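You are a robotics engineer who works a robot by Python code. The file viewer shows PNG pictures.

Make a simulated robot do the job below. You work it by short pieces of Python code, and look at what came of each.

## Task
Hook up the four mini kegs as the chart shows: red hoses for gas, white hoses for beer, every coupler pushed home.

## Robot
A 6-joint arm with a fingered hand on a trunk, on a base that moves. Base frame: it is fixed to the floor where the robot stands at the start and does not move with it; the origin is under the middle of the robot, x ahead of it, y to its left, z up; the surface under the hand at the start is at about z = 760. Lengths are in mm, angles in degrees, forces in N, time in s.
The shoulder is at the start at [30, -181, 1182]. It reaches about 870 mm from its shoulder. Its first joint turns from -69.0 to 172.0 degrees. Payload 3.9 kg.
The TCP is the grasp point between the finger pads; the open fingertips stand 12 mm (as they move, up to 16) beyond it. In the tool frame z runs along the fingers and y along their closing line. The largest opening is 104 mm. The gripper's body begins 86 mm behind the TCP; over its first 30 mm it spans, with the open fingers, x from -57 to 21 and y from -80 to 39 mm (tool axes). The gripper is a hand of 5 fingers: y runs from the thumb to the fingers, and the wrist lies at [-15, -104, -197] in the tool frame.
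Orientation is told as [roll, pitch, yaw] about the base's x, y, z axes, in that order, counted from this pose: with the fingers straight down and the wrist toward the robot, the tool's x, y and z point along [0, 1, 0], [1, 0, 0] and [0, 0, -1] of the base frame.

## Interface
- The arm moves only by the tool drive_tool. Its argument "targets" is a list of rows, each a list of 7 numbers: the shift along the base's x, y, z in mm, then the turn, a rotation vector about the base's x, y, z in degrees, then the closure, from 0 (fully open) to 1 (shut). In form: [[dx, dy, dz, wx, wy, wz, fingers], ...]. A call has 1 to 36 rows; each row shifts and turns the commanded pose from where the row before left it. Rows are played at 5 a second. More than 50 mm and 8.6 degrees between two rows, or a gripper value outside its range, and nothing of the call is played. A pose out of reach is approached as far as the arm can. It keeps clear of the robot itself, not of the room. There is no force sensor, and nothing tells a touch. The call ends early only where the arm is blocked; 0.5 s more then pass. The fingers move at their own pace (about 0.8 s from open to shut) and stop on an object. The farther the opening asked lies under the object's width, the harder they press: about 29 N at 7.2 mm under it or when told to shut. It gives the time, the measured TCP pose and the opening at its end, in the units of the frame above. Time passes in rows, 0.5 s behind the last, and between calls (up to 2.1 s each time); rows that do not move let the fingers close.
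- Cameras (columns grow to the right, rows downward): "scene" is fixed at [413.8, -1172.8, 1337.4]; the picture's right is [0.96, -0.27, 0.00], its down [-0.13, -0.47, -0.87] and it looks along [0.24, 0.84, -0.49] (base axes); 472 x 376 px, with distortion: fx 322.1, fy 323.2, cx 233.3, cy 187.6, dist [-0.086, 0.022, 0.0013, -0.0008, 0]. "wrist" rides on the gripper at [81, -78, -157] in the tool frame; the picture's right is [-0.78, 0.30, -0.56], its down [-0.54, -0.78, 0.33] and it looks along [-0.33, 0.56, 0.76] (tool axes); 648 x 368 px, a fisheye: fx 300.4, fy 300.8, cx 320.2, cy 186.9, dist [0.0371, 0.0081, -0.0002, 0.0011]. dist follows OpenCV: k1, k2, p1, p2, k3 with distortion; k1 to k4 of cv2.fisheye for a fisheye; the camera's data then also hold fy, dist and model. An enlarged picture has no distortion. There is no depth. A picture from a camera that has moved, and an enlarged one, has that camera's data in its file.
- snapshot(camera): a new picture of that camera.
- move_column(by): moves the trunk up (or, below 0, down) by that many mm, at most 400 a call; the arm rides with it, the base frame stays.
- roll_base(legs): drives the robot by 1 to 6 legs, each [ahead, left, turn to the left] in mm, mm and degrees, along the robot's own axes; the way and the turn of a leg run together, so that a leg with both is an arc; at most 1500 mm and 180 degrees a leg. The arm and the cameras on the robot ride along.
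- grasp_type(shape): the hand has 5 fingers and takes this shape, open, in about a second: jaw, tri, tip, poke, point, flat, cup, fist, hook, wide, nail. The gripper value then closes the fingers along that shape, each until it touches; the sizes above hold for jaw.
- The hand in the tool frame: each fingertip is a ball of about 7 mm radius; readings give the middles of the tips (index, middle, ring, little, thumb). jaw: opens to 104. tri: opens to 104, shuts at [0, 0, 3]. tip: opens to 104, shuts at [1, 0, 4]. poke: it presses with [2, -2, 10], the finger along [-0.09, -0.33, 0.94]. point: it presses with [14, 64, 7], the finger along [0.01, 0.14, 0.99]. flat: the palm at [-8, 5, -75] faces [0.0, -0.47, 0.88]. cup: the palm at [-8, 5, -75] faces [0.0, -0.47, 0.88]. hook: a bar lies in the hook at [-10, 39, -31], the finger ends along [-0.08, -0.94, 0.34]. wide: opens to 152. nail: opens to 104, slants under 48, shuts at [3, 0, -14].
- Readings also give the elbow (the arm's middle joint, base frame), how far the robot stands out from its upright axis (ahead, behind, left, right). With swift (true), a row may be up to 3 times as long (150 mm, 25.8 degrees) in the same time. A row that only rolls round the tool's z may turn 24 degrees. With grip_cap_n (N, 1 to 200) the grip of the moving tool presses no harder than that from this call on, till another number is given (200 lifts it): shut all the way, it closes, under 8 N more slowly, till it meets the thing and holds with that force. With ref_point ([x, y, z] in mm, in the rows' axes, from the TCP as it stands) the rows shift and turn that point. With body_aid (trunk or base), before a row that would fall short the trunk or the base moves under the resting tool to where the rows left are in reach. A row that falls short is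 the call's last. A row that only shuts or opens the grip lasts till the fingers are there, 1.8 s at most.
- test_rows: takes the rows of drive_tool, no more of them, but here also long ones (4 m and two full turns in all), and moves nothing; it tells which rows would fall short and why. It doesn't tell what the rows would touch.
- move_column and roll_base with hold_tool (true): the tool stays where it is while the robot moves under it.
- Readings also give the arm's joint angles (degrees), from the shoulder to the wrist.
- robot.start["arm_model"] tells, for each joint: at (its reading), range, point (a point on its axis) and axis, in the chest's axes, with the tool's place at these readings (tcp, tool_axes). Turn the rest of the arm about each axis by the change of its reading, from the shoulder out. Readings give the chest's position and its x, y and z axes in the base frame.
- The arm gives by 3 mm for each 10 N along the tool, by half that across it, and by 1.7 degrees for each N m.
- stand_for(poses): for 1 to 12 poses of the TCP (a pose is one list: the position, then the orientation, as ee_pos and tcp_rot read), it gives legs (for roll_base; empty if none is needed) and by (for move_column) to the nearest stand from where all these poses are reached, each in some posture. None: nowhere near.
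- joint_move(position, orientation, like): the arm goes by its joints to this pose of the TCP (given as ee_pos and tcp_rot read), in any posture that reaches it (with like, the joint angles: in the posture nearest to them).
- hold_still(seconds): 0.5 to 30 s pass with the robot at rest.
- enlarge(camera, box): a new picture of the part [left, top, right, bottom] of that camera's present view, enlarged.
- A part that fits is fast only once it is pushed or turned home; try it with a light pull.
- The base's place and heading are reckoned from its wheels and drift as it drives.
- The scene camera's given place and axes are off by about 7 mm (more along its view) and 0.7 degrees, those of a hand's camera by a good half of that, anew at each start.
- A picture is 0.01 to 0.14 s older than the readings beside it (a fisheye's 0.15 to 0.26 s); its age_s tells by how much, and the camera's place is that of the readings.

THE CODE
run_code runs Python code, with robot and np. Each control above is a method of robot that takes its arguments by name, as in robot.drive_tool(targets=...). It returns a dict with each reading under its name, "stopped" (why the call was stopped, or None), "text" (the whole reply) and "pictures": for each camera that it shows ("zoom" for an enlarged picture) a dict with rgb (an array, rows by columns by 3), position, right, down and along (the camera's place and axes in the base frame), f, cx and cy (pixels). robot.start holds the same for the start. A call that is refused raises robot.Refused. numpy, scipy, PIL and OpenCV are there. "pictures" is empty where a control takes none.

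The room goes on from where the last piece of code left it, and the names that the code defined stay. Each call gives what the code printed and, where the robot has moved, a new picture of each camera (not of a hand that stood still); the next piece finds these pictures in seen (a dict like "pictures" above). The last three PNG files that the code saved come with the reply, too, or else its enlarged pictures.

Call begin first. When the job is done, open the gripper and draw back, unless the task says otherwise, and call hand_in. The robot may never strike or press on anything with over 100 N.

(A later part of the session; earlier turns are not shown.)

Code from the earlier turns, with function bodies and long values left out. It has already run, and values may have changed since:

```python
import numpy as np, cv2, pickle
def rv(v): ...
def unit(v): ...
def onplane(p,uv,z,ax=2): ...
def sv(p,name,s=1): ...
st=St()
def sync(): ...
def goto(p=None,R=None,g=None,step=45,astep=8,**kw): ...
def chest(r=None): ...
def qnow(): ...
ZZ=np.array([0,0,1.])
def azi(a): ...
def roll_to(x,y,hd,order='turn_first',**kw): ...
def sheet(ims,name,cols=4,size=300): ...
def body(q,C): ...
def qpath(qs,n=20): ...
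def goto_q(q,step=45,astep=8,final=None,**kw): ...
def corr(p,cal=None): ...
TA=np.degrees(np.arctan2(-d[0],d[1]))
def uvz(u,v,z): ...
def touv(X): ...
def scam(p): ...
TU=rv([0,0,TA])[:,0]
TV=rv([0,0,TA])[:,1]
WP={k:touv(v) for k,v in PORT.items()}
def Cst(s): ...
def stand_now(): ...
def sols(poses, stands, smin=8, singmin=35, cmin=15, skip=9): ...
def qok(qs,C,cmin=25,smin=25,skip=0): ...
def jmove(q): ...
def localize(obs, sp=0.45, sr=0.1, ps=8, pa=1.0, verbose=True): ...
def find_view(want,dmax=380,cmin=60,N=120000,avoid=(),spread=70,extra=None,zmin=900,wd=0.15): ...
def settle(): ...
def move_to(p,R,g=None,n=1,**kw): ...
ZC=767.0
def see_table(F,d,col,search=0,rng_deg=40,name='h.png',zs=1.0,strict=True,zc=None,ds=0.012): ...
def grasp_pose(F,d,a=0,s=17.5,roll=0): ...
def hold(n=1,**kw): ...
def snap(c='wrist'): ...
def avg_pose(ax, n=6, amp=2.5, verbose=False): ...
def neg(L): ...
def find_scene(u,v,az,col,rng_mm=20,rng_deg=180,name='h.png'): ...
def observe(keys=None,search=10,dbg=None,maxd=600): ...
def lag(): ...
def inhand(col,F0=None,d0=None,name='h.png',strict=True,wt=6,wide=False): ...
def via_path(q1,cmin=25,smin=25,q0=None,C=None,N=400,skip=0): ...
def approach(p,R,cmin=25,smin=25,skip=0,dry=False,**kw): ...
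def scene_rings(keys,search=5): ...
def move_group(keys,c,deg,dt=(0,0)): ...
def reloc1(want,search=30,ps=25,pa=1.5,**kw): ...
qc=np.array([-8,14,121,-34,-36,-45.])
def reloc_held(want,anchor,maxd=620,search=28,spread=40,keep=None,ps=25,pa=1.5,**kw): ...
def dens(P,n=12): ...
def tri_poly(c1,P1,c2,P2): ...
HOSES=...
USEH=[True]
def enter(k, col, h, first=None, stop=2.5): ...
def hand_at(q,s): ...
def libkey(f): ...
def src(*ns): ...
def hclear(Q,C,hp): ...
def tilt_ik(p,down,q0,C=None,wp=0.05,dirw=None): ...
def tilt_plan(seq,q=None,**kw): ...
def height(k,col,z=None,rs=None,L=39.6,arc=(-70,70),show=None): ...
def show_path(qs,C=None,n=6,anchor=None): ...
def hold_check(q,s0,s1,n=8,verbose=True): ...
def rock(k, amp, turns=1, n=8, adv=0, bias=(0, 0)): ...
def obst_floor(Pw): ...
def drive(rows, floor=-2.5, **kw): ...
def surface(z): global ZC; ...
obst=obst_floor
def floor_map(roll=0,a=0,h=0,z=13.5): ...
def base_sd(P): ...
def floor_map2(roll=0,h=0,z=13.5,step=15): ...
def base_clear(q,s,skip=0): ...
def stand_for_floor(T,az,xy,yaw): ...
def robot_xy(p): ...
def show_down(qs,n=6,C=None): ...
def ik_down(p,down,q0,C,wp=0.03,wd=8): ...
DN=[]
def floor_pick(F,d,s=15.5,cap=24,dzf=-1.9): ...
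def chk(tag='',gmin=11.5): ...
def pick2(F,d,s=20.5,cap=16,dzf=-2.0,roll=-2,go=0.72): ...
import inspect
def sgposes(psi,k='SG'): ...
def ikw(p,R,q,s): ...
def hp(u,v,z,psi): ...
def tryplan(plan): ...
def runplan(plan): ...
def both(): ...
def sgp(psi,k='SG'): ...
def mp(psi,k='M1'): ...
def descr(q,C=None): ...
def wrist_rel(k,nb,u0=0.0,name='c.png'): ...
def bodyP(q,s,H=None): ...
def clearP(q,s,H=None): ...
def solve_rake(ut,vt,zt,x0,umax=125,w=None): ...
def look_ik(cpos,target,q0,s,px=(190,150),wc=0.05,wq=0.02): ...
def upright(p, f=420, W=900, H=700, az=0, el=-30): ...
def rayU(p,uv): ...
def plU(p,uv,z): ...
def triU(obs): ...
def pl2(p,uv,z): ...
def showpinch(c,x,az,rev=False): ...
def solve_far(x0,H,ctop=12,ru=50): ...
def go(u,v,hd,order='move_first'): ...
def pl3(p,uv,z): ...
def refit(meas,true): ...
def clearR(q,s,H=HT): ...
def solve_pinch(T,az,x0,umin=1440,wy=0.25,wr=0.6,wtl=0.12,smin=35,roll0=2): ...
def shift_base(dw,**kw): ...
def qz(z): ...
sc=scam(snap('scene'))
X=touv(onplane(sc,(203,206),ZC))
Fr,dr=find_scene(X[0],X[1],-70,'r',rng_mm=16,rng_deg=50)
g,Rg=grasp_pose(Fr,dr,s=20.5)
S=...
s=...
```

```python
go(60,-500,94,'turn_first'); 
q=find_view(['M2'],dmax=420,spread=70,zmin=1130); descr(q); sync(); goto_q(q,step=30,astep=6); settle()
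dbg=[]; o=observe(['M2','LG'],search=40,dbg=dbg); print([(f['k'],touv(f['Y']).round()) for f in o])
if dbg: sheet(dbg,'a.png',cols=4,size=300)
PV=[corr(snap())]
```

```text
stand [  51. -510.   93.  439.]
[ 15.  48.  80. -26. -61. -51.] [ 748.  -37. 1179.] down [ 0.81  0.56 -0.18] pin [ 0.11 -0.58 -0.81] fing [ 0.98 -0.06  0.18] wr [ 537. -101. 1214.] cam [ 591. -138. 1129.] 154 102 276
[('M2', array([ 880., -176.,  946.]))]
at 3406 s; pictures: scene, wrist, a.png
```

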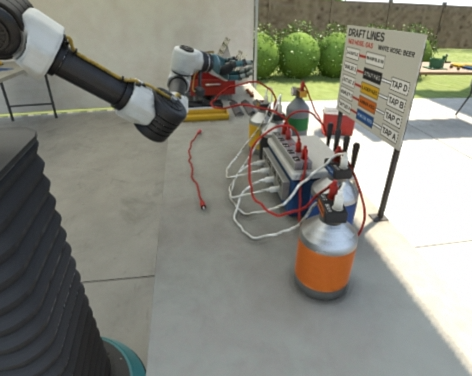

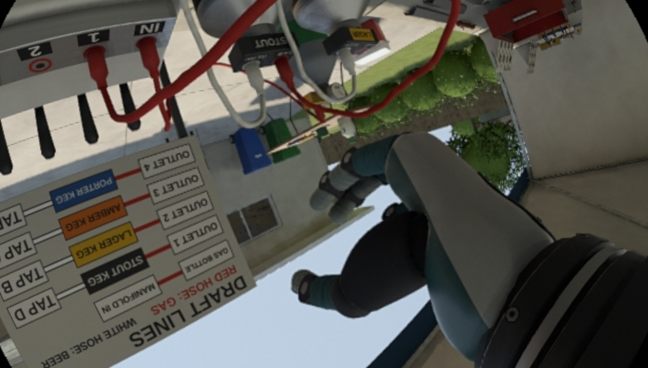

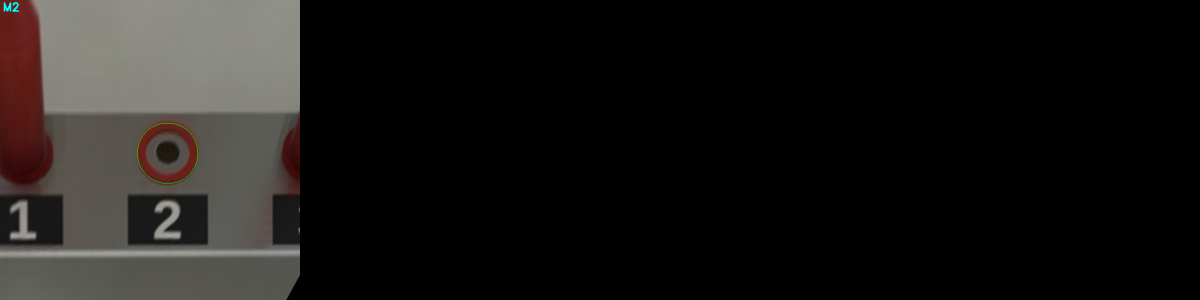

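```python
st.obs=[o]; localize(st.obs,ps=25,pa=.3)
q=find_view(['LG'],dmax=520,spread=60,zmin=1220); descr(q); sync(); goto_q(q,step=30,astep=6); settle()
dbg=[]; o2=observe(['M2','LG'],search=30,dbg=dbg); print([(f['k'],touv(f['Y']).round()) for f in o2])
st.obs=[o,o2]; localize(st.obs,ps=25,pa=3); T3=np.array([TU,TV,ZZ]).T; print(np.round(stand_now()))
PV.append(corr(snap())); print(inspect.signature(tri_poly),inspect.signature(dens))
zs=scam(robot.enlarge(camera='scene',box=[195,60,325,164])['pictures']['zoom']); sv(zs,'a.png',2)
```

```text
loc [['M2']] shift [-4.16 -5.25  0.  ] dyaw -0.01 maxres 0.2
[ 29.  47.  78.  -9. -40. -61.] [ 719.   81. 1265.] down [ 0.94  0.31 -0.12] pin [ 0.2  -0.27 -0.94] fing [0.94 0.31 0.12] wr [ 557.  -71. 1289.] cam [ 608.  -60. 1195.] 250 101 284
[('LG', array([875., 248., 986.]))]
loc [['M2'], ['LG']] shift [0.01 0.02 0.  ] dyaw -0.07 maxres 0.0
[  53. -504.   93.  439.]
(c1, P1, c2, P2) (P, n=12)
at 3409 s; pictures: scene, wrist, a.png
```

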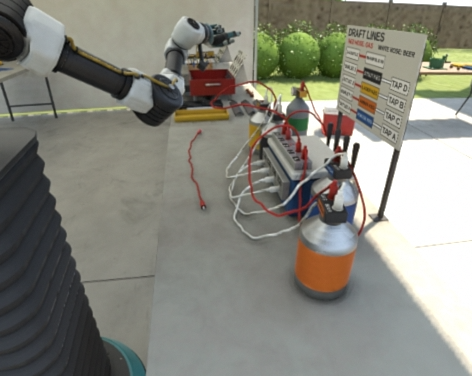

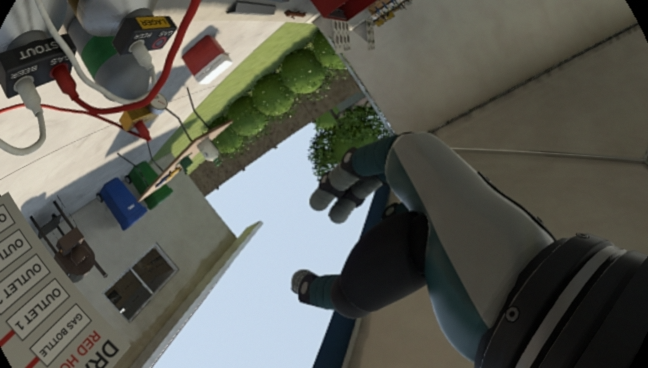

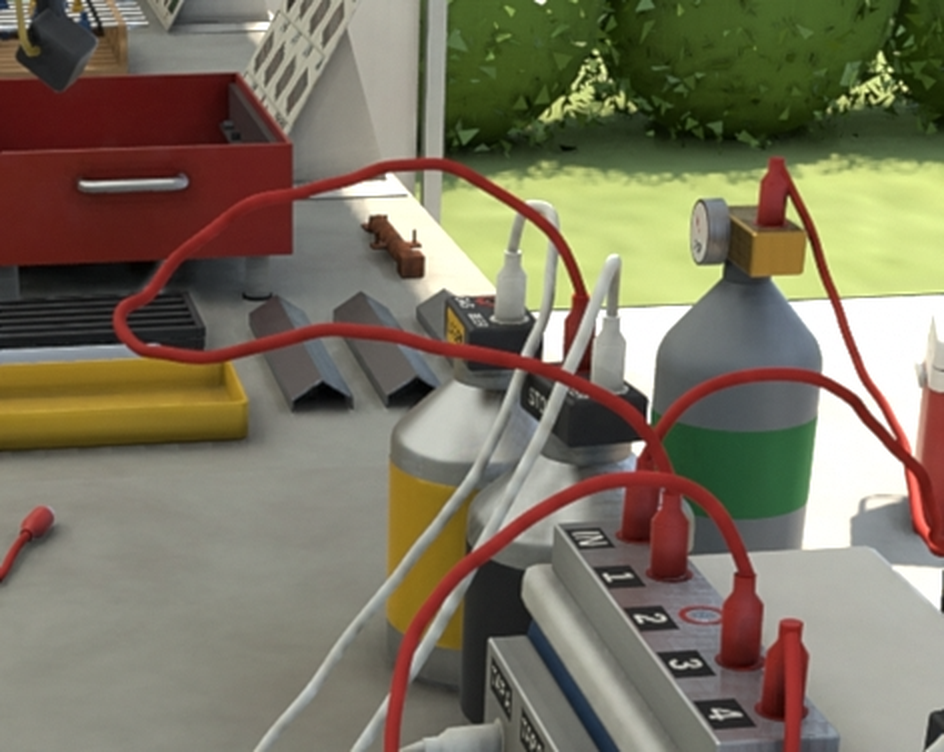

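```python
q,c=look_ik((520,-170,1330),(740,-90,1000),qnow(),stand_now(),px=(170,170),wq=0.01,wc=0.02); descr(q); print(c)
qs=via_path(q); sync()
for q in qs: goto_q(q,step=35,astep=7); sync()
settle(); PV.append(corr(snap())); UU=upright(PV[-1],f=520,W=1100,H=850,az=10,el=-55); sv(UU,'a.png')
zs2=scam(robot.enlarge(camera='scene',box=[195,70,375,230])['pictures']['zoom']); sv(zs2,'b.png',2); print(zs2['rgb'].shape)
```

```text
[  34.   60.   94.   33. -100.  -55.] [ 676.  -51. 1223.] down [0.6  0.54 0.6 ] pin [-0.5  -0.63 -0.6 ] fing [ 0.8  -0.07 -0.6 ] wr [ 561. -108. 1405.] cam [ 536. -151. 1310.] 263 55 304
0.5410878689163194
(376, 472, 3)
at 3412 s; pictures: scene, wrist, a.png, b.png
```

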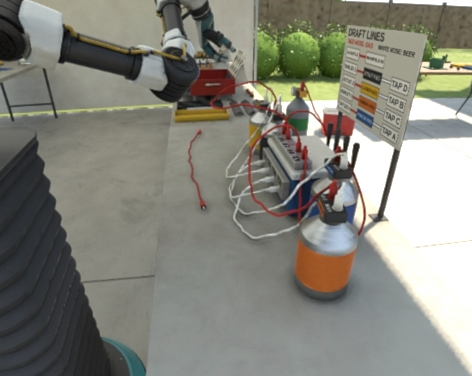

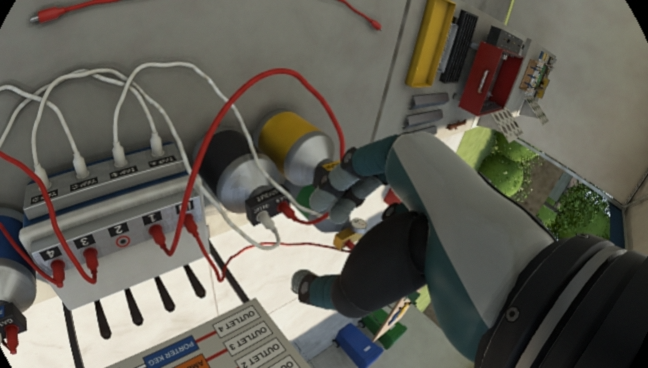

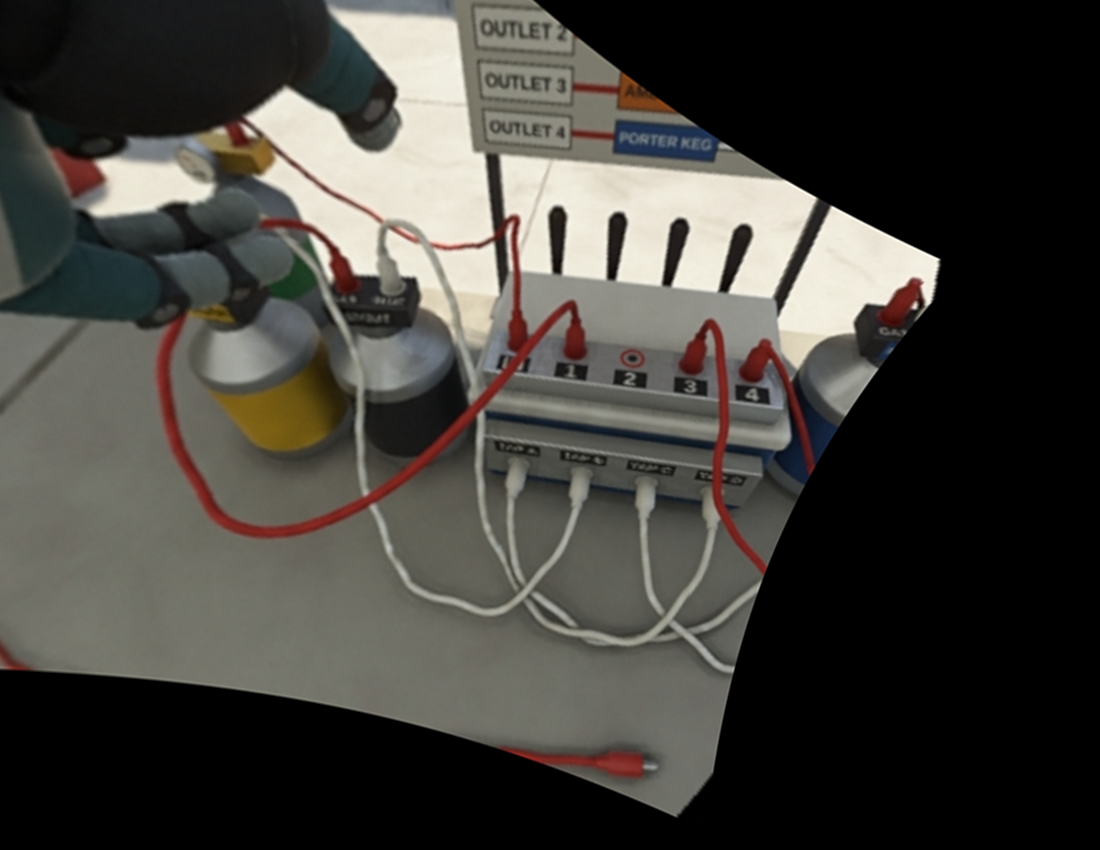

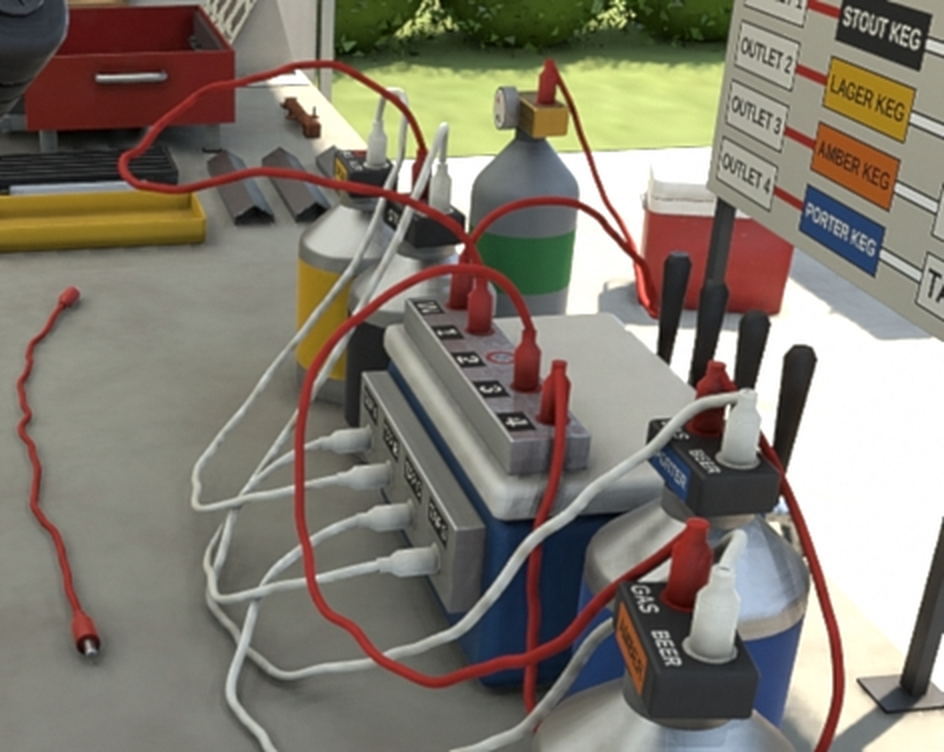

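```python
def tri2(p1,P1,p2,P2):
    def rays(p,P): P=np.array(P,float); D=((P[:,0]-p['cx'])/p['f'])[:,None]*p['right']+((P[:,1]-p['cy'])/p.get('fy',p['f']))[:,None]*p['down']+p['along']; return D/np.linalg.norm(D,axis=1)[:,None]
    P2=np.array(P2,float); t=np.linspace(0,len(P2)-1,400); P2=np.c_[np.interp(t,np.arange(len(P2)),P2[:,0]),np.interp(t,np.arange(len(P2)),P2[:,1])]
    D1,D2=rays(p1,P1),rays(p2,P2); b=p2['position']-p1['position']; out=[]; j0=0
    for i,d in enumerate(D1):
        n=np.cross(d,D2); e=np.abs(n@b)/np.linalg.norm(n,axis=1); jj=i/(len(D1)-1)*399
        j=np.argmin(e+0.03*np.abs(np.arange(400)-jj)); s=np.cross(b,D2[j])@n[j]/(n[j]@n[j]); out.append(np.r_[touv(p1['position']+s*d),e[j]])
    return np.array(out)
r4w=[(577,325),(570,304),(535,340),(500,385),(440,445),(380,495),(320,525),(265,532),(220,517),(185,460),(163,385),(178,325)]
r4s=np.array([(482,285),(465,240),(430,212),(380,192),(320,181),(260,171),(200,182),(155,188),(128,176),(125,158),(160,122),(200,93),(250,80),(320,65),(360,75)])/2
R4=tri2(UU,r4w,zs2,r4s); print(R4.round())
r2w=[(698,340),(712,322),(723,380),(722,440),(718,490),(730,530),(762,570)]
r2s=np.array([(530,330),(505,282),(460,269),(400,285),(335,335),(303,400),(299,480),(310,580),(340,625)])/2
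R2=tri2(UU,r2w,zs2,r2s); print(R2.round())
```

```text
[[ 800. -127. 1056.    0.]
 [ 854. -114. 1024.    0.]
 [ 782. -101. 1055.    0.]
 [ 735.  -89. 1061.    0.]
 [ 692.  -62. 1053.    0.]
 [ 660.  -35. 1042.    1.]
 [ 637.   -8. 1041.    0.]
 [ 631.   24. 1034.    4.]
 [ 636.   56. 1030.    0.]
 [ 656.   76. 1055.    0.]
 [ 692.  100. 1074.    0.]
 [ 729.  108. 1084.    0.]]
[[ 829. -214. 1028.    0.]
 [ 853. -225. 1025.    0.]
 [ 793. -232. 1027.    0.]
 [ 758. -236. 1006.    0.]
 [ 735. -241.  977.    0.]
 [ 721. -258.  945.    0.]
 [ 715. -297.  894.    0.]]
at 3412 s; pictures: none, as the robot has not moved
```

```python
def dens2(P,step=12):
    P=np.array(P,float); L=np.r_[0,np.cumsum(np.linalg.norm(np.diff(P,axis=0),axis=1))]; t=np.arange(0,L[-1],step); return np.c_[[np.interp(t,L,P[:,i]) for i in range(3)]].T
HOSES['r4']=dens2([(880,-116,986),(860,-114,1020),(782,-101,1050),(735,-89,1058),(692,-62,1053),(660,-35,1042),(631,24,1034),(656,76,1055),(729,108,1084),(820,110,1105),(880,98,1060),(892,95,1026)])
HOSES['r2']=dens2([(880,-224,986),(853,-225,1025),(793,-232,1027),(758,-236,1006),(735,-241,977),(721,-258,945),(715,-297,894),(725,-400,860)])
print(HOSES['r4'].shape, obst(uvz(631,24,1034)[None]).keys(), {k:np.round(v) for k,v in obst(uvz(631,24,1034)[None]).items() if v.min()<100})
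go(112,-500,stand_now()[2])
Fr,dr=uvz(574.6,-225,ZC),azi(-84); g,Rg=grasp_pose(Fr,dr,s=20.5)
qs=approach(g+[0,0,80],Rg,dry=True); print([q.round() for q in qs])
for q in qpath([qnow()]+qs,5): descr(q)
```

```text
(58, 3) dict_keys(['table', 'L', 'S', 'P', 'A', 'bot', 'cooler', 'handles', 'chart', 'plugs', 'hoses', 'floor', 'legs']) {'hoses': array([10.])}
stand [ 109. -501.   93.  439.]
[array([ 15.,  55.,  98.,  64., -92., -83.]), array([  -5.,   58.,   80.,   95.,  -88., -106.])]
[  34.   59.   94.   32. -101.  -55.] [ 737.  -45. 1224.] down [0.6  0.54 0.6 ] pin [-0.5  -0.63 -0.6 ] fing [ 0.8  -0.07 -0.6 ] wr [ 622. -103. 1406.] cam [ 597. -146. 1311.] 161 55 304
[ 29.  58.  95.  40. -98. -62.] [ 707.  -31. 1173.] down [0.5  0.58 0.65] pin [-0.38 -0.78 -0.5 ] fing [ 0.76  0.04 -0.65] wr [ 617.  -92. 1367.] cam [ 597. -149. 1279.] 115 60 298
[ 25.  57.  96.  48. -96. -69.] [ 673.  -25. 1122.] down [0.41 0.58 0.71] pin [-0.25 -0.88 -0.41] fing [ 0.69  0.13 -0.71] wr [ 611.  -85. 1327.] cam [ 598. -153. 1245.] 72 65 292
[ 20.  56.  97.  56. -94. -76.] [ 635.  -26. 1073.] down [0.33 0.53 0.78] pin [-0.1  -0.94 -0.33] fing [ 0.59  0.21 -0.78] wr [ 604.  -83. 1286.] cam [ 597. -157. 1209.] 57 71 286
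[ 15.  55.  98.  64. -92. -83.] [ 594.  -35. 1027.] down [0.29 0.45 0.85] pin [ 0.04 -0.96 -0.29] fing [ 0.46  0.27 -0.85] wr [ 596.  -84. 1245.] cam [ 595. -163. 1172.] 50 76 280
[ 15.  55.  98.  64. -92. -83.] [ 594.  -35. 1027.] down [0.29 0.45 0.85] pin [ 0.04 -0.96 -0.29] fing [ 0.46  0.27 -0.85] wr [ 596.  -84. 1245.] cam [ 595. -163. 1172.] 50 76 280
[ 10.  56.  94.  72. -91. -89.] [590. -71. 972.] down [0.18 0.36 0.92] pin [ 0.08 -0.98 -0.18] fing [ 0.35  0.2  -0.92] wr [ 617.  -94. 1192.] cam [ 615. -181. 1129.] 62 79 287
[  5.  57.  89.  80. -90. -94.] [ 585. -112.  925.] down [0.1  0.24 0.97] pin [ 0.11 -0.99 -0.1 ] fing [ 0.23  0.12 -0.97] wr [ 638. -113. 1141.] cam [ 633. -206. 1087.] 54 80 294
[  -0.   57.   84.   88.  -89. -100.] [ 580. -156.  886.] down [0.04 0.12 0.99] pin [ 0.12 -0.99 -0.04] fing [ 0.11  0.05 -0.99] wr [ 659. -141. 1094.] cam [ 649. -237. 1048.] 43 80 303
[  -5.   58.   80.   95.  -88. -106.] [ 576. -201.  856.] down [ 0. -0.  1.] pin [ 0.11 -0.99 -0.  ] fing [-0.  0. -1.] wr [ 678. -175. 1053.] cam [ 663. -274. 1012.] 53 79 312
at 3414 s; pictures: scene, wrist
```

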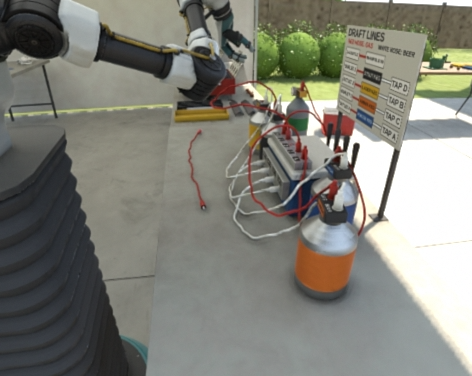

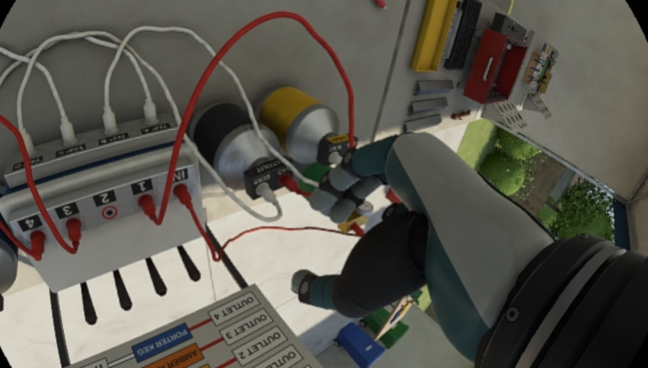

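```python
qa=qs[-1]; v1=ik_down(uvz(600,-190,1130),unit((.35,.4,.85)),qs[0],chest()); v2=ik_down(uvz(560,-215,950),unit((.1,.15,.98)),qa,chest())
for q in qpath([qnow(),v1,v2,qa],3): descr(q)
c,sg,sc=qok([qnow(),v1,v2,qa],chest()); print(c,sg,sc); assert c>42 and sg>35
sync(); goto(g=0.6); goto_q(v1,step=30,astep=6); sync(); goto_q(v2,step=30,astep=6); sync(); goto_q(qa,step=20,astep=5,final=(g+[0,0,80],Rg)); settle()
out=see_table(Fr,dr,'r',search=20,rng_deg=20,zs=0.4,strict=False)
```

```text
[  34.   59.   94.   32. -101.  -55.] [ 737.  -45. 1224.] down [0.6  0.54 0.6 ] pin [-0.5  -0.63 -0.6 ] fing [ 0.8  -0.07 -0.6 ] wr [ 622. -103. 1406.] cam [ 597. -146. 1311.] 161 55 304
[  23.   68.   95.   68. -100.  -91.] [ 682.  -54. 1134.] down [0.25 0.6  0.76] pin [ 0.13 -0.96 -0.25] fing [ 0.59  0.28 -0.76] wr [ 648.  -99. 1350.] cam [ 663. -179. 1280.] 83 47 319
[  12.   76.   95.  104.  -99. -126.] [ 585.  -95. 1084.] down [0.33 0.29 0.9 ] pin [ 0.68 -0.66 -0.33] fing [-0.01  0.43 -0.9 ] wr [ 654. -107. 1296.] cam [ 699. -169. 1221.] 100 46 332
[  12.   76.   95.  104.  -99. -126.] [ 585.  -95. 1084.] down [0.33 0.29 0.9 ] pin [ 0.68 -0.66 -0.33] fing [-0.01  0.43 -0.9 ] wr [ 654. -107. 1296.] cam [ 699. -169. 1221.] 100 46 332
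[  -0.   74.   99.  100.  -98. -128.] [ 573. -144. 1009.] down [0.2  0.22 0.95] pin [ 0.74 -0.64 -0.2 ] fing [-0.    0.3  -0.95] wr [ 632. -120. 1223.] cam [ 685. -188. 1159.] 108 48 314
[ -12.   72.  103.   96.  -97. -130.] [ 560. -208.  945.] down [0.09 0.13 0.99] pin [ 0.8  -0.6  -0.09] fing [ 0.    0.16 -0.99] wr [ 610. -149. 1154.] cam [ 671. -221. 1102.] 107 50 280
[ -12.   72.  103.   96.  -97. -130.] [ 560. -208.  945.] down [0.09 0.13 0.99] pin [ 0.8  -0.6  -0.09] fing [ 0.    0.16 -0.99] wr [ 610. -149. 1154.] cam [ 671. -221. 1102.] 107 50 280
[  -9.   65.   91.   96.  -93. -118.] [ 574. -200.  903.] down [0.08 0.08 0.99] pin [ 0.49 -0.87 -0.08] fing [ 0.03  0.11 -0.99] wr [ 651. -158. 1108.] cam [ 677. -250. 1059.] 66 68 299
[  -5.   58.   80.   95.  -88. -106.] [ 576. -201.  856.] down [ 0. -0.  1.] pin [ 0.11 -0.99 -0.  ] fing [-0.  0. -1.] wr [ 678. -175. 1053.] cam [ 663. -274. 1012.] 53 79 312
52.01797019090799 45.64901123987791 279.89546902904664
table F [ 572.2  -226.29  766.85] az -84.2 dz -0.01 (108, 98, 0.027) score 0.94
at 3424 s; pictures: scene, wrist, h.png
```

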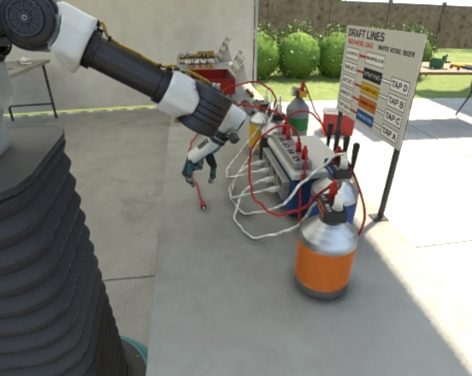

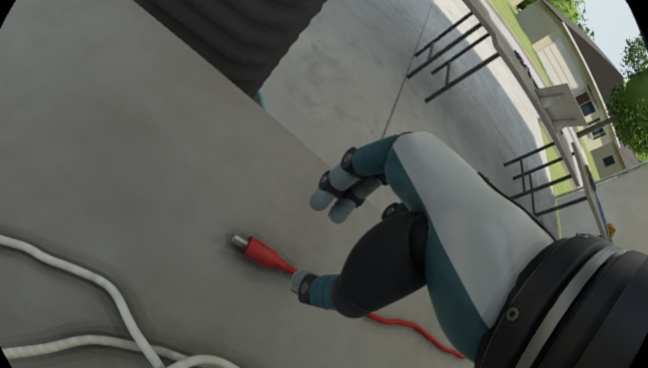

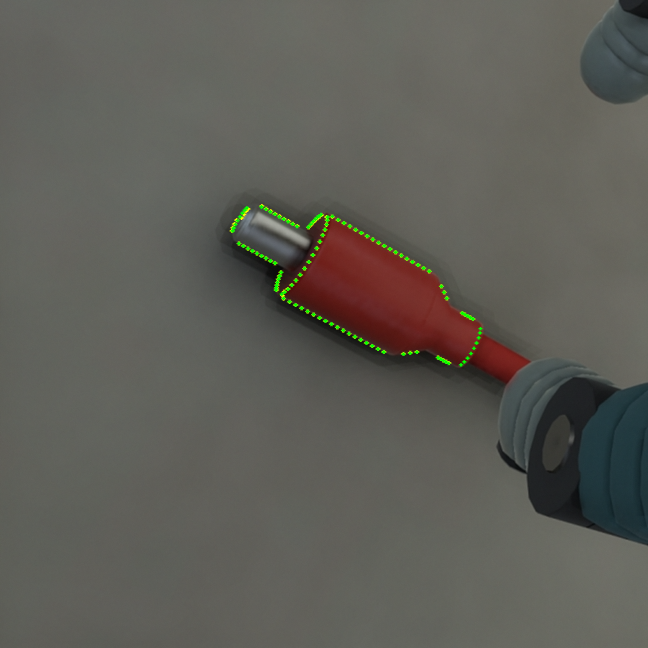

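```python
Fr,dr=out; r_=pick2(Fr,dr); print(st.r['finger_gap'],st.Ft,st.dt,touv(st.p),qnow().round())
s=stand_now(); q=qnow(); az0=np.degrees(np.arctan2(st.R[:,0]@TV,st.R[:,0]@TU))
for p,az in [((545,-270,790),-96),((545,-300,790),-100)]:
    q1,e=ikw(uvz(*p),rv(ZZ*(az-az0))@st.R,q,s); print(p,q1.round(),round(e,1),np.round(qok([q,q1],chest(),skip=9)))
    for s1 in [(115,-555,79,440)]: print(hold_check(q1,s,s1,verbose=False))
```

```text
table F [ 572.01 -226.01  767.79] az -84.4 dz -0.02 (98, 82, 0.031) score 0.0
3 [-0.09  0.41 -0.3 ] [0.1 0.4 2.7]
0 [0.92 0.35 1.83] [ 1.  -0.1  1.8]
closed 10.9 [1.91 1.28 1.66]
Traceback (most recent call last):
  File "code502", line 1, in <module>
    Fr,dr=out; r_=pick2(Fr,dr); print(st.r['finger_gap'],st.Ft,st.dt,touv(st.p),qnow().round())
                  ~~~~~^^^^^^^
  File "code368", line 10, in pick2
    assert 14<st.r['finger_gap']<21,'bad close'
           ^^^^^^^^^^^^^^^^^^^^^^^^
AssertionError: bad close
at 3436 s; pictures: scene, wrist, 4745_zoom.png
```

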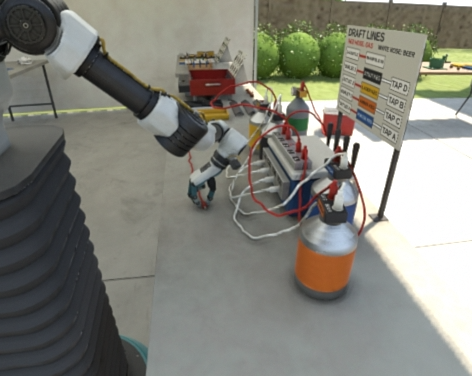

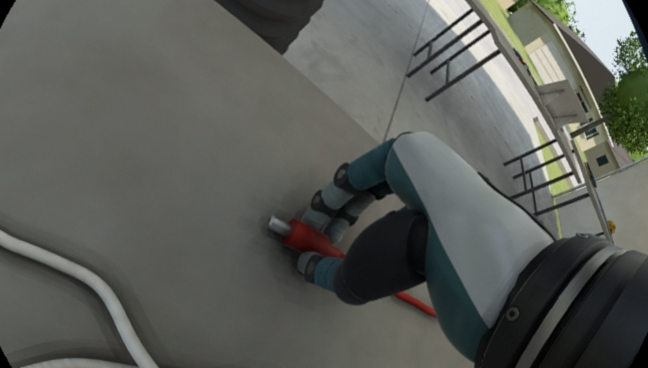

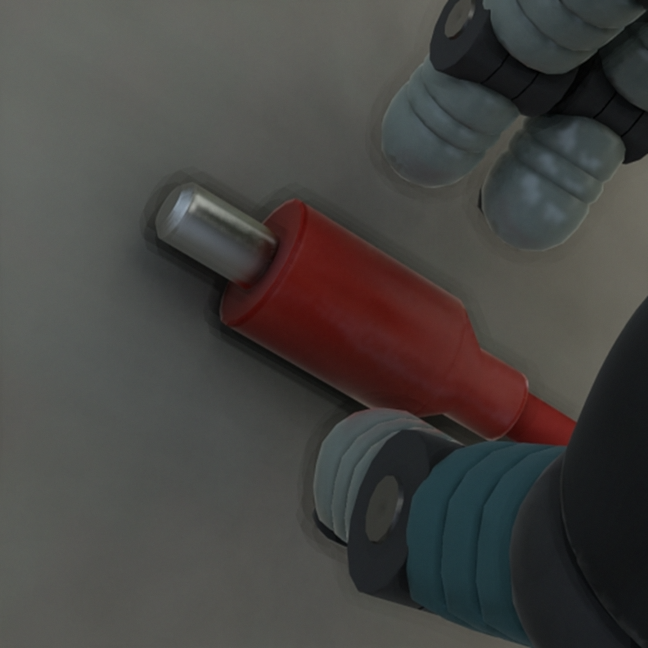

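```python
print(touv(st.p),touv(st.cp),st.r['fingertips'])
goto(g=0.7); goto(st.cp+12*ZZ,step=5); settle()
Fr,dr=see_table(Fr,dr,'r',search=4,rng_deg=8,zs=0.6,strict=False,name=None)
def pick3(F,d,s=20.5,cap=16,roll=-2,zt=None,lift=22):
    # deep grip: go down in small steps until the hand stops following, then close
    g,Rg=grasp_pose(F,d,s=s,roll=roll); move_to(g+12*ZZ,Rg,g=0.72,step=8); avg_pose(ZZ,6,amp=2); settle()
    F,d=see_table(F,d,'r',zs=1.0,strict=False,name=None); g,Rg=grasp_pose(F,d,s=s,roll=roll)
    Rc=rv(-st.woff)@Rg; goto(g+4*ZZ-st.off,Rc,step=4); L=[]
    for dz in (1.5,0,-1,-2,-3):
        goto(g+dz*ZZ-st.off,Rc,step=2,floor=-8); l=lag(); L.append(l[2]); print(dz,l,touv(st.p)[2])
        if len(L)>=2 and L[-1]>1.5 and L[-1]+L[-2]>2.4: break
    goto(g=0.78,floor=-8); goto(g=1.0,grip_cap_n=cap,floor=-8); hold(3,floor=-8); print('closed',st.r['finger_gap'],lag(),st.r['fingertips'][:2],st.r['fingertips'][4])
    if 14<st.r['finger_gap']<21:
        goto(st.cp+lift*ZZ,step=7,floor=-8); settle(); st.Ft=np.array([s,1.5,4.5]); st.dt=np.array([1.,0,0]); inhand('r',strict=False); return True
    return False
print(pick3(Fr,dr),st.r['finger_gap'])
```

```text
[ 572.09 -204.31  773.46] [ 570.55 -204.51  770.2 ] [[9.8, 10.7, 3.3], [-8.5, 11.9, 4.2], [-24.9, -3.4, -66.2], [-37.5, -4.6, -69.7], [0.3, -16.0, 3.1]]
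table F [ 574.6  -226.36  766.89] az -82.1 dz -0.02 (108, 92, 0.022) score 0.89
table F [ 574.07 -226.92  766.94] az -82.0 dz -0.01 (103, 88, 0.018) score 0.0
1.5 [-0.54 -0.9   0.02] 773.3132010848169
0 [-0.34 -0.21  1.41] 773.2060899503101
-1 [1.14 0.34 2.51] 773.3088411186782
closed 17.0 [ 0.18 -0.3  -0.03] [[9.3, 15.3, 4.6], [-7.8, 15.4, 2.5]] [0.8, -10.9, 0.9]
inhand F [19.02  3.53  6.23] tip [32.51  3.99  6.27] tilt 0.2 yaw 1.9 (80, 72, 0.031) gap 16.4
True 16.4
at 3452 s; pictures: scene, wrist, h.png
```

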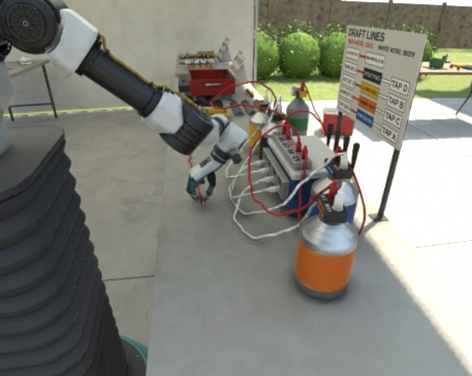

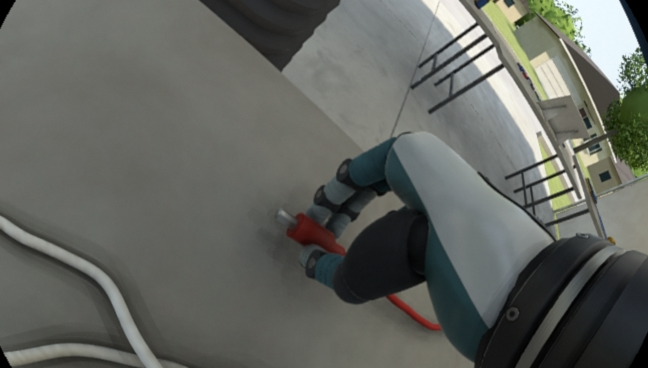

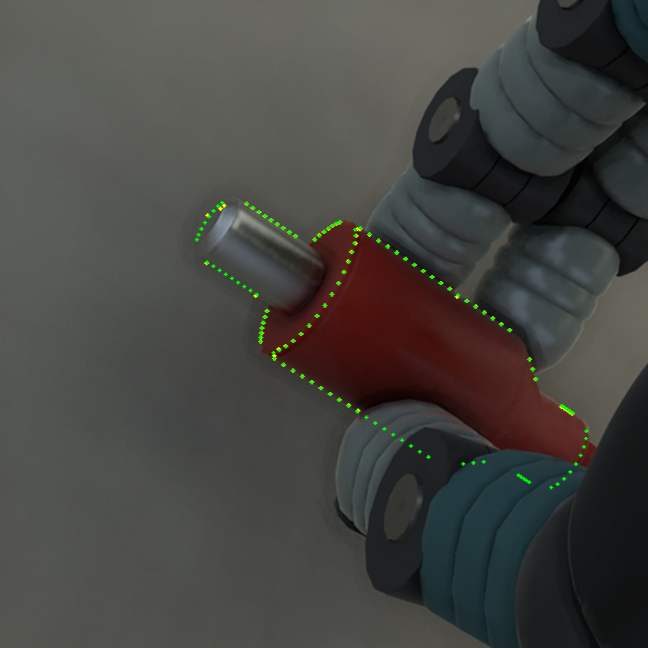

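```python
s=stand_now(); q=qnow(); az0=np.degrees(np.arctan2(st.R[:,0]@TV,st.R[:,0]@TU)); Rp=st.R.copy()
def flat(p,az): return uvz(*p),rv(ZZ*(az-az0))@Rp
sB=(115,-555,78,440)
for p,az in [((545,-270,795),-96),((545,-300,795),-100),((550,-330,795),-104)]:
    q1,e=ikw(*flat(p,az),q,s); print(p,q1.round(),round(e,1),np.round(qok([q,q1],chest(),skip=9)))
    r=hold_check(q1,s,sB,verbose=False); print('   ',r)
    if r is not None:
        q2,e=ikw(*flat((560,-430,800),-101),r[0],sB); print('   ',q2.round(),round(e,1),np.round(qok([r[0],q2],Cst(sB),skip=9)))
```

```text
(545, -270, 795) [ -25.   61.   86.  106.  -66. -105.] 0.0 [ 12.  77. 266.]
    (array([  14.68,   31.26,   69.15,   67.91,  -97.32, -105.54]), array([17.68, 80.22, 25.35]))
    [ -23.   57.   92.   98.  -72. -104.] 0.0 [ 26.  87. 204.]
(545, -300, 795) [ -36.   67.   89.  116.  -55. -108.] 0.0 [  3.  68. 259.]
    (array([   6.16,   35.95,   77.46,   74.45,  -92.24, -100.23]), array([22.76, 67.84, 25.35]))
    [ -23.   57.   92.   98.  -72. -104.] 0.0 [ 41.  87. 217.]
(550, -330, 795) [ -46.   73.   90.  129.  -46. -114.] 0.0 [ -5.  53. 260.]
    (array([ -1.7 ,  41.28,  82.99,  80.86, -85.77, -96.88]), array([20.04, 53.06, 25.36]))
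    [ -23.   57.   92.   98.  -72. -104.] 0.0 [ 61.  87. 230.]
at 3452 s; pictures: none, as the robot has not moved
```

```python
def who(q,s,skip=9):
    X,r=body(q,Cst(s)); o=obst(X[:,skip:]); D={k:(v-r[skip:])[0] for k,v in o.items()}; return sorted([(round(v.min()),k,int(v.argmin())+skip) for k,v in D.items()])[:3]
q1,e=ikw(*flat((545,-270,795),-96),q,s); print(who(q,s),who(q1,s))
def sim(plan):
    q=qnow(); s=stand_now()
    for t,x in plan:
        if t=='b':
            r=hold_check(q,s,x,verbose=False); q=r[0]; s=x; print('base',x,q.round(),r[1].round(),who(q,s))
        else:
            q1,e=ikw(*flat(*x),q,s); print('arm',x,q1.round(),round(e,1),np.round(qok([q,q1],Cst(s),skip=9)),who(q1,s)); q=q1
plan=[('a',((548,-225,797),-92)),('b',(112,-525,86,440)),('a',((540,-290,797),-100)),('b',sB),('a',((555,-430,800),-101))]
sim(plan)
```

```text
[(37, 'hoses', 17), (63, 'table', 9), (109, 'cooler', 17)] [(27, 'hoses', 17), (66, 'table', 9), (121, 'plugs', 17)]
arm ((548, -225, 797), -92) [ -10.   53.   78.   95.  -79. -106.] 0.0 [ 29.  77. 284.] [(30, 'hoses', 17), (68, 'table', 9), (120, 'plugs', 17)]
base (112, -525, 86, 440) [   8.   40.   70.   78.  -93. -106.] [22. 87. 27.] [(30, 'hoses', 17), (68, 'table', 9), (120, 'plugs', 17)]
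arm ((540, -290, 797), -100) [-13.  51.  86.  92. -76. -98.] 0.0 [ 22.  88. 245.] [(41, 'hoses', 17), (68, 'table', 9), (126, 'plugs', 17)]
base (115, -555, 78, 440) [   8.   35.   77.   73.  -93. -100.] [22. 96. 27.] [(41, 'hoses', 17), (68, 'table', 9), (126, 'plugs', 17)]
arm ((555, -430, 800), -101) [ -24.   57.   94.   98.  -71. -103.] 0.0 [ 41.  87. 210.] [(71, 'table', 9), (91, 'hoses', 13), (120, 'A', 17)]
at 3452 s; pictures: none, as the robot has not moved
```

```python
for t,x in plan:
    if t=='b':
        b=uvz(x[0],x[1],0); r=roll_to(b[0],b[1],TA+x[2],'move_first',hold_tool=True); print('stand',np.round(stand_now()),r.get('stopped'),touv(st.p).round(),qnow().round(),st.r['finger_gap']); assert not r.get('stopped')
    else:
        sync(); p,R=flat(*x); q1,e=ikw(p,R,qnow(),stand_now()); goto_q(q1,step=12,astep=3,final=(p,R)); print('arm',touv(st.p).round(),qnow().round(),st.r['finger_gap'])
inhand('r',strict=False)
```

```text
arm [ 547. -225.  797.] [ -12.   54.   80.   96.  -78. -104.] 16.3
stand [ 115. -521.   86.  439.] None [ 549. -223.  798.] [   7.   40.   73.   78.  -92. -104.] 16.2
arm [ 537. -291.  797.] [-15.  52.  89.  93. -74. -96.] 16.2
stand [ 114. -558.   78.  439.] None [ 538. -288.  798.] [  7.  34.  78.  72. -93. -98.] 16.0
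arm [ 553. -431.  798.] [ -24.   57.   95.   97.  -71. -102.] 15.0
inhand F [18.75  2.17  6.63] tip [32.25  2.24  6.87] tilt 1.0 yaw 0.3 (82, 74, 0.042) gap 15.0
at 3464 s; pictures: scene, wrist, h.png
```

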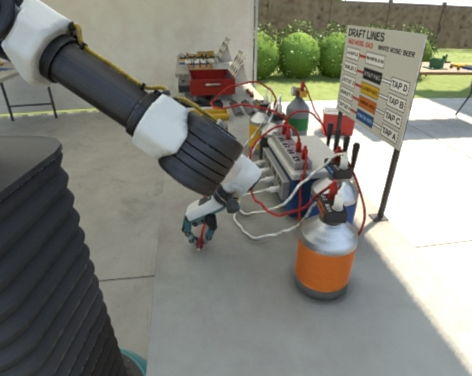

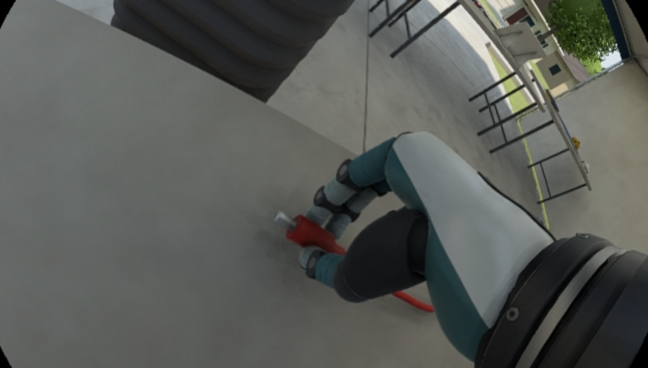

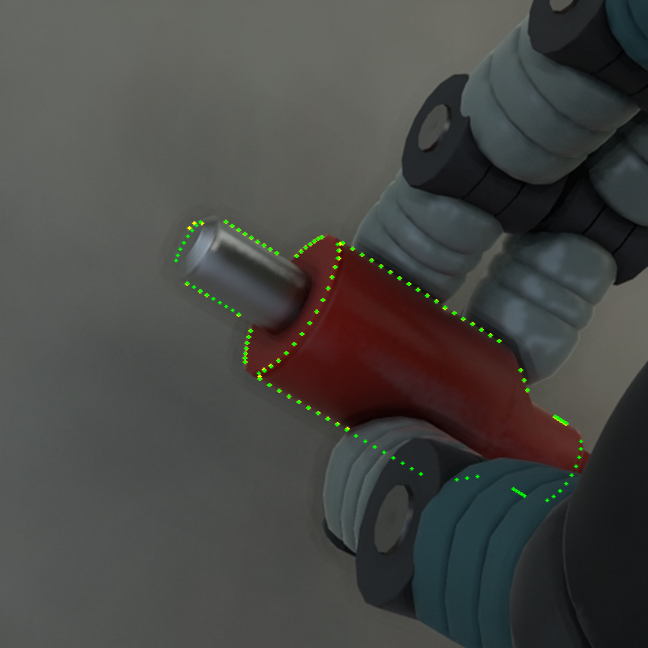

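```python
goto(st.cp-22*ZZ,step=6); goto(g=0.62); hold(2); goto(st.cp+60*ZZ,step=12); settle()
Fr,dr=see_table(uvz(549,-450,ZC),azi(-101),'r',search=12,rng_deg=20,zs=0.6,strict=False,name=None); Frt=touv(Fr); azr=np.degrees(np.arctan2(dr@TV,dr@TU)); q_app=qnow()
C=chest(); qq=qnow(); QS=[]
for p,dn in [((580,-410,900),(0,.55,.83)),((610,-370,970),(.25,.9,.35)),((640,-320,1060),(.65,.75,0)),((700,-260,1150),(.95,.2,.1))]:
    qq=ik_down(uvz(*p),unit(dn),qq,C); descr(qq); QS.append(qq)
sync()
for q in QS: goto_q(q,step=30,astep=7); sync()
q=find_view(['M2'],dmax=300,spread=40,zmin=1120); descr(q); goto_q(q,step=25,astep=6); settle()
dbg=[]; o=observe(['M2'],search=20,dbg=dbg); print([(f['k'],touv(f['Y']).round(1)) for f in o]); sheet(dbg,'a.png',cols=2,size=300)
st.obs=[o]; localize(st.obs,ps=12,pa=.6)
```

```text
table F [ 551.08 -451.05  767.18] az -97.2 dz -0.01 (108, 96, 0.037) score 0.93
[-24.  59. 120.  56. -82. -48.] [ 582. -402.  892.] down [-0.02  0.55  0.83] pin [-0.48 -0.88  0.02] fing [ 0.47 -0.28 -0.83] wr [ 572. -374. 1113.] cam [ 526. -459. 1068.] 120 50 226
[-17.  28. 126.  -6. -97. -80.] [ 619. -369.  966.] down [0.25 0.9  0.36] pin [-0.12 -0.96 -0.25] fing [ 0.93 -0.02 -0.36] wr [ 473. -379. 1135.] cam [ 490. -465. 1073.] 141 80 132
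[-15.  23. 126. -32. -78. -70.] [ 642. -320. 1061.] down [0.65 0.76 0.01] pin [ 0.01 -0.76 -0.65] fing [ 1.    0.01 -0.01] wr [ 446. -380. 1152.] cam [ 486. -435. 1069.] 135 95 110
[ -1.  34. 119. -33. -73. -34.] [ 699. -260. 1150.] down [0.97 0.21 0.1 ] pin [-0.13 -0.19 -0.97] fing [ 0.98 -0.15 -0.1 ] wr [ 494. -330. 1206.] cam [ 524. -329. 1103.] 149 95 164
[  4.  49.  96. -21. -47. -20.] [ 815. -194. 1150.] down [0.99 0.1  0.13] pin [-0.12 -0.1  -0.99] fing [ 0.99  0.03 -0.13] wr [ 626. -302. 1200.] cam [ 653. -285. 1097.] 102 90 255
[]
Traceback (most recent call last):
  File "code507", line 10, in <module>
    st.obs=[o]; localize(st.obs,ps=12,pa=.6)
                ~~~~~~~~^^^^^^^^^^^^^^^^^^^^
ValueError: need at least one array to concatenate
at 3480 s; pictures: scene, wrist, a.png
```

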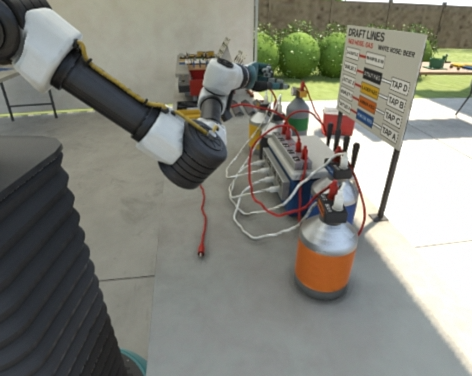

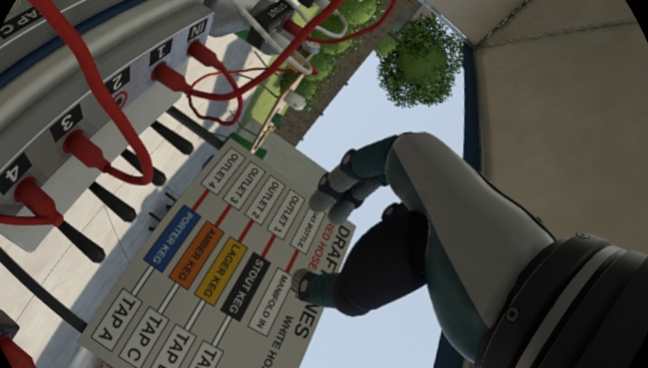

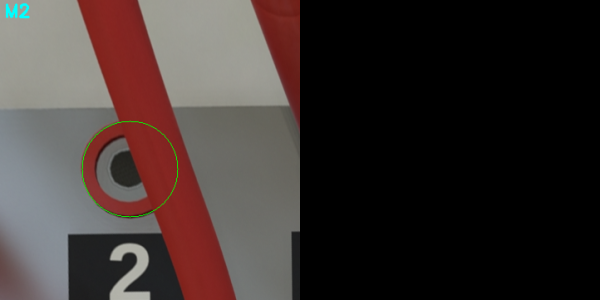

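```python
sync(); p=st.cp+85*TV+45*ZZ+40*TU; q1,e=ikw(p,st.cR,qnow(),stand_now()); descr(q1); goto(p,step=20); settle()
dbg=[]; o=observe(['M2'],search=20,dbg=dbg); print([(f['k'],touv(f['Y']).round(1)) for f in o]); sheet(dbg,'a.png',cols=2,size=300)
st.obs=[o]; localize(st.obs,ps=12,pa=.6)
q=find_view(['LG'],dmax=560,spread=45,zmin=1220); descr(q); sync(); goto_q(q,step=25,astep=6); settle()
o2=observe(['LG'],search=15); print([(f['k'],touv(f['Y']).round(1)) for f in o2]); st.obs=[o,o2]; localize(st.obs,ps=12,pa=2); T3=np.array([TU,TV,ZZ]).T; print(np.round(stand_now(),1))
```

```text
[ 32.  36.  75. -17. -41. -44.] [ 859. -110. 1194.] down [0.99 0.1  0.13] pin [-0.12 -0.11 -0.99] fing [ 0.99  0.03 -0.13] wr [ 670. -218. 1245.] cam [ 696. -201. 1142.] 132 109 247
[]
Traceback (most recent call last):
  File "code508", line 2, in <module>
    dbg=[]; o=observe(['M2'],search=20,dbg=dbg); print([(f['k'],touv(f['Y']).round(1)) for f in o]); sheet(dbg,'a.png',cols=2,size=300)
                                                                                                     ~~~~~^^^^^^^^^^^^^^^^^^^^^^^^^^^^^
ValueError: need at least one array to concatenate
at 3483 s; pictures: scene, wrist
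```

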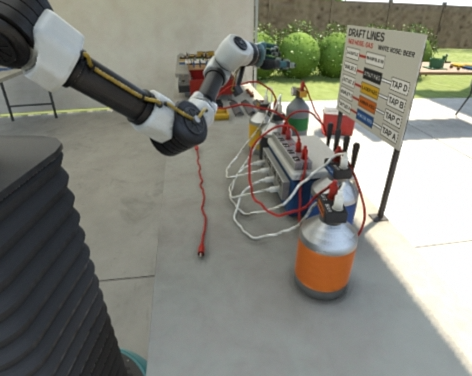

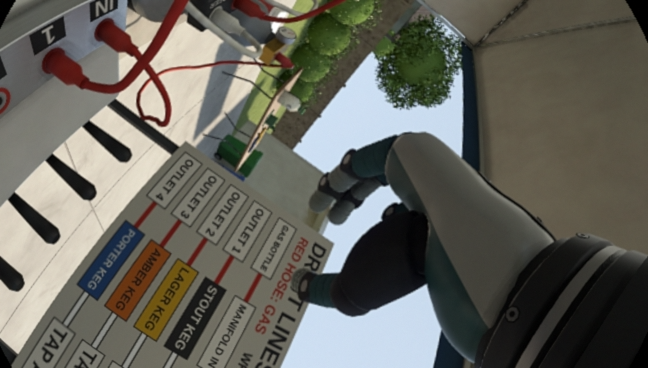

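```python
q,c=look_ik((710,-178,1140),tuple(WP['M2']),qnow(),stand_now(),px=(150,150),wq=0.01,wc=0.05); descr(q); print(c,np.round(qok([qnow(),q],chest())))
sync(); goto_q(q,step=20,astep=5); settle()
dbg=[]; o=observe(['M2'],search=20,dbg=dbg); print([(f['k'],touv(f['Y']).round(1)) for f in o]); sheet(dbg,'a.png',cols=2,size=300)
st.obs=[o]; localize(st.obs,ps=12,pa=.6)
q=find_view(['LG'],dmax=560,spread=45,zmin=1200); descr(q); sync(); goto_q(q,step=25,astep=6); settle()
o2=observe(['LG'],search=15); print([(f['k'],touv(f['Y']).round(1)) for f in o2]); st.obs=[o,o2]; localize(st.obs,ps=12,pa=2); T3=np.array([TU,TV,ZZ]).T; print(np.round(stand_now(),1))
```

```text
[ 47.  34.  52. -13. -61. -32.] [ 900. -170. 1103.] down [0.8  0.2  0.57] pin [-0.6   0.04 -0.8 ] fing [ 0.73 -0.38 -0.57] wr [ 731. -191. 1247.] cam [ 711. -179. 1143.] 86 82 277
0.07021829266564081 [ 86.  82. 245.]
[('M2', array([ 877.2, -164.1,  946.3]))]
loc [['M2']] shift [-0.82  6.97  0.  ] dyaw 0.16 maxres 0.4
[ 56.  25.  56. -12. -49. -29.] [ 829.  -24. 1203.] down [ 0.78 -0.2   0.6 ] pin [-0.59  0.22 -0.78] fing [ 0.8   0.04 -0.6 ] wr [ 670. -137. 1312.] cam [ 648.  -89. 1219.] 147 93 262
[('LG', array([873.8, 249.1, 986.5]))]
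loc [['M2'], ['LG']] shift [0.07 0.19 0.  ] dyaw 0.21 maxres 0.6
[ 115.9 -558.9   77.9  439. ]
at 3489 s; pictures: scene, wrist, a.png
```

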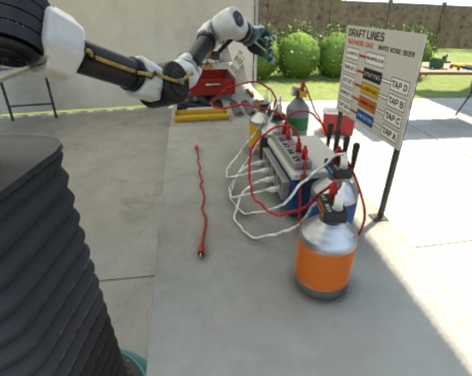

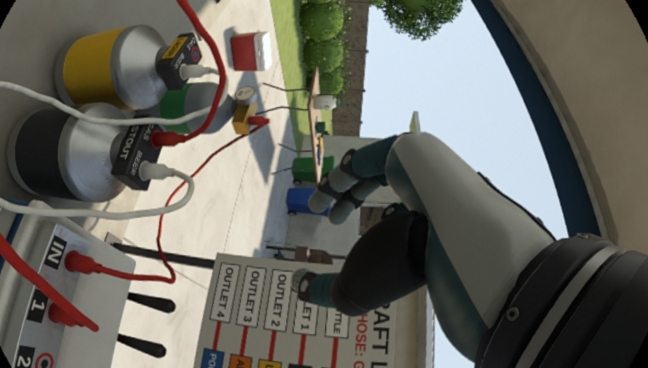

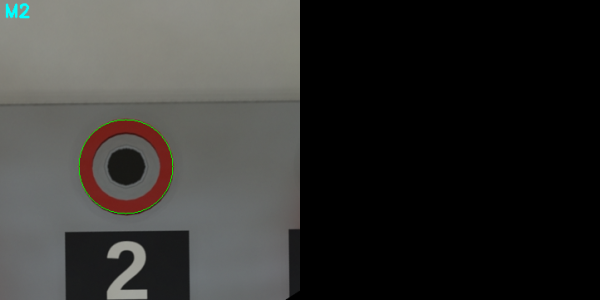

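```python
print(np.round(qok([qnow(),QS[-1]],chest())))
sync()
for q in QS[::-1]+[q_app]: goto_q(q,step=30,astep=7); sync()
settle(); Fr,dr=see_table(Fr,dr,'r',search=8,rng_deg=10,zs=0.6,strict=False,name=None)
print(pick3(Fr,dr,s=21.5),st.r['finger_gap'],qnow().round())
```

```text
[ 92.  93. 164.]
table F [ 553.86 -455.25  767.5 ] az -97.6 dz -0.01 (108, 92, 0.033) score 0.91
table F [ 553.31 -455.52  767.93] az -97.6 dz -0.01 (106, 98, 0.012) score 0.0
1.5 [-0.02  0.49 -0.69] 772.6112911735057
0 [0.05 0.19 0.73] 772.5240197524955
-1 [1.74 0.01 1.1 ] 771.9002393971102
-2 [1.2  0.47 3.5 ] 773.2998265887554
closed 11.3 [2.21 0.67 3.18] [[8.1, 12.7, 3.3], [-9.1, 13.4, 4.5]] [-0.4, -13.1, 3.3]
False 11.3 [ -18.   49.   88.   89.  -79. -106.]
at 3515 s; pictures: scene, wrist, 4837_zoom.png, 4854_zoom.png
```

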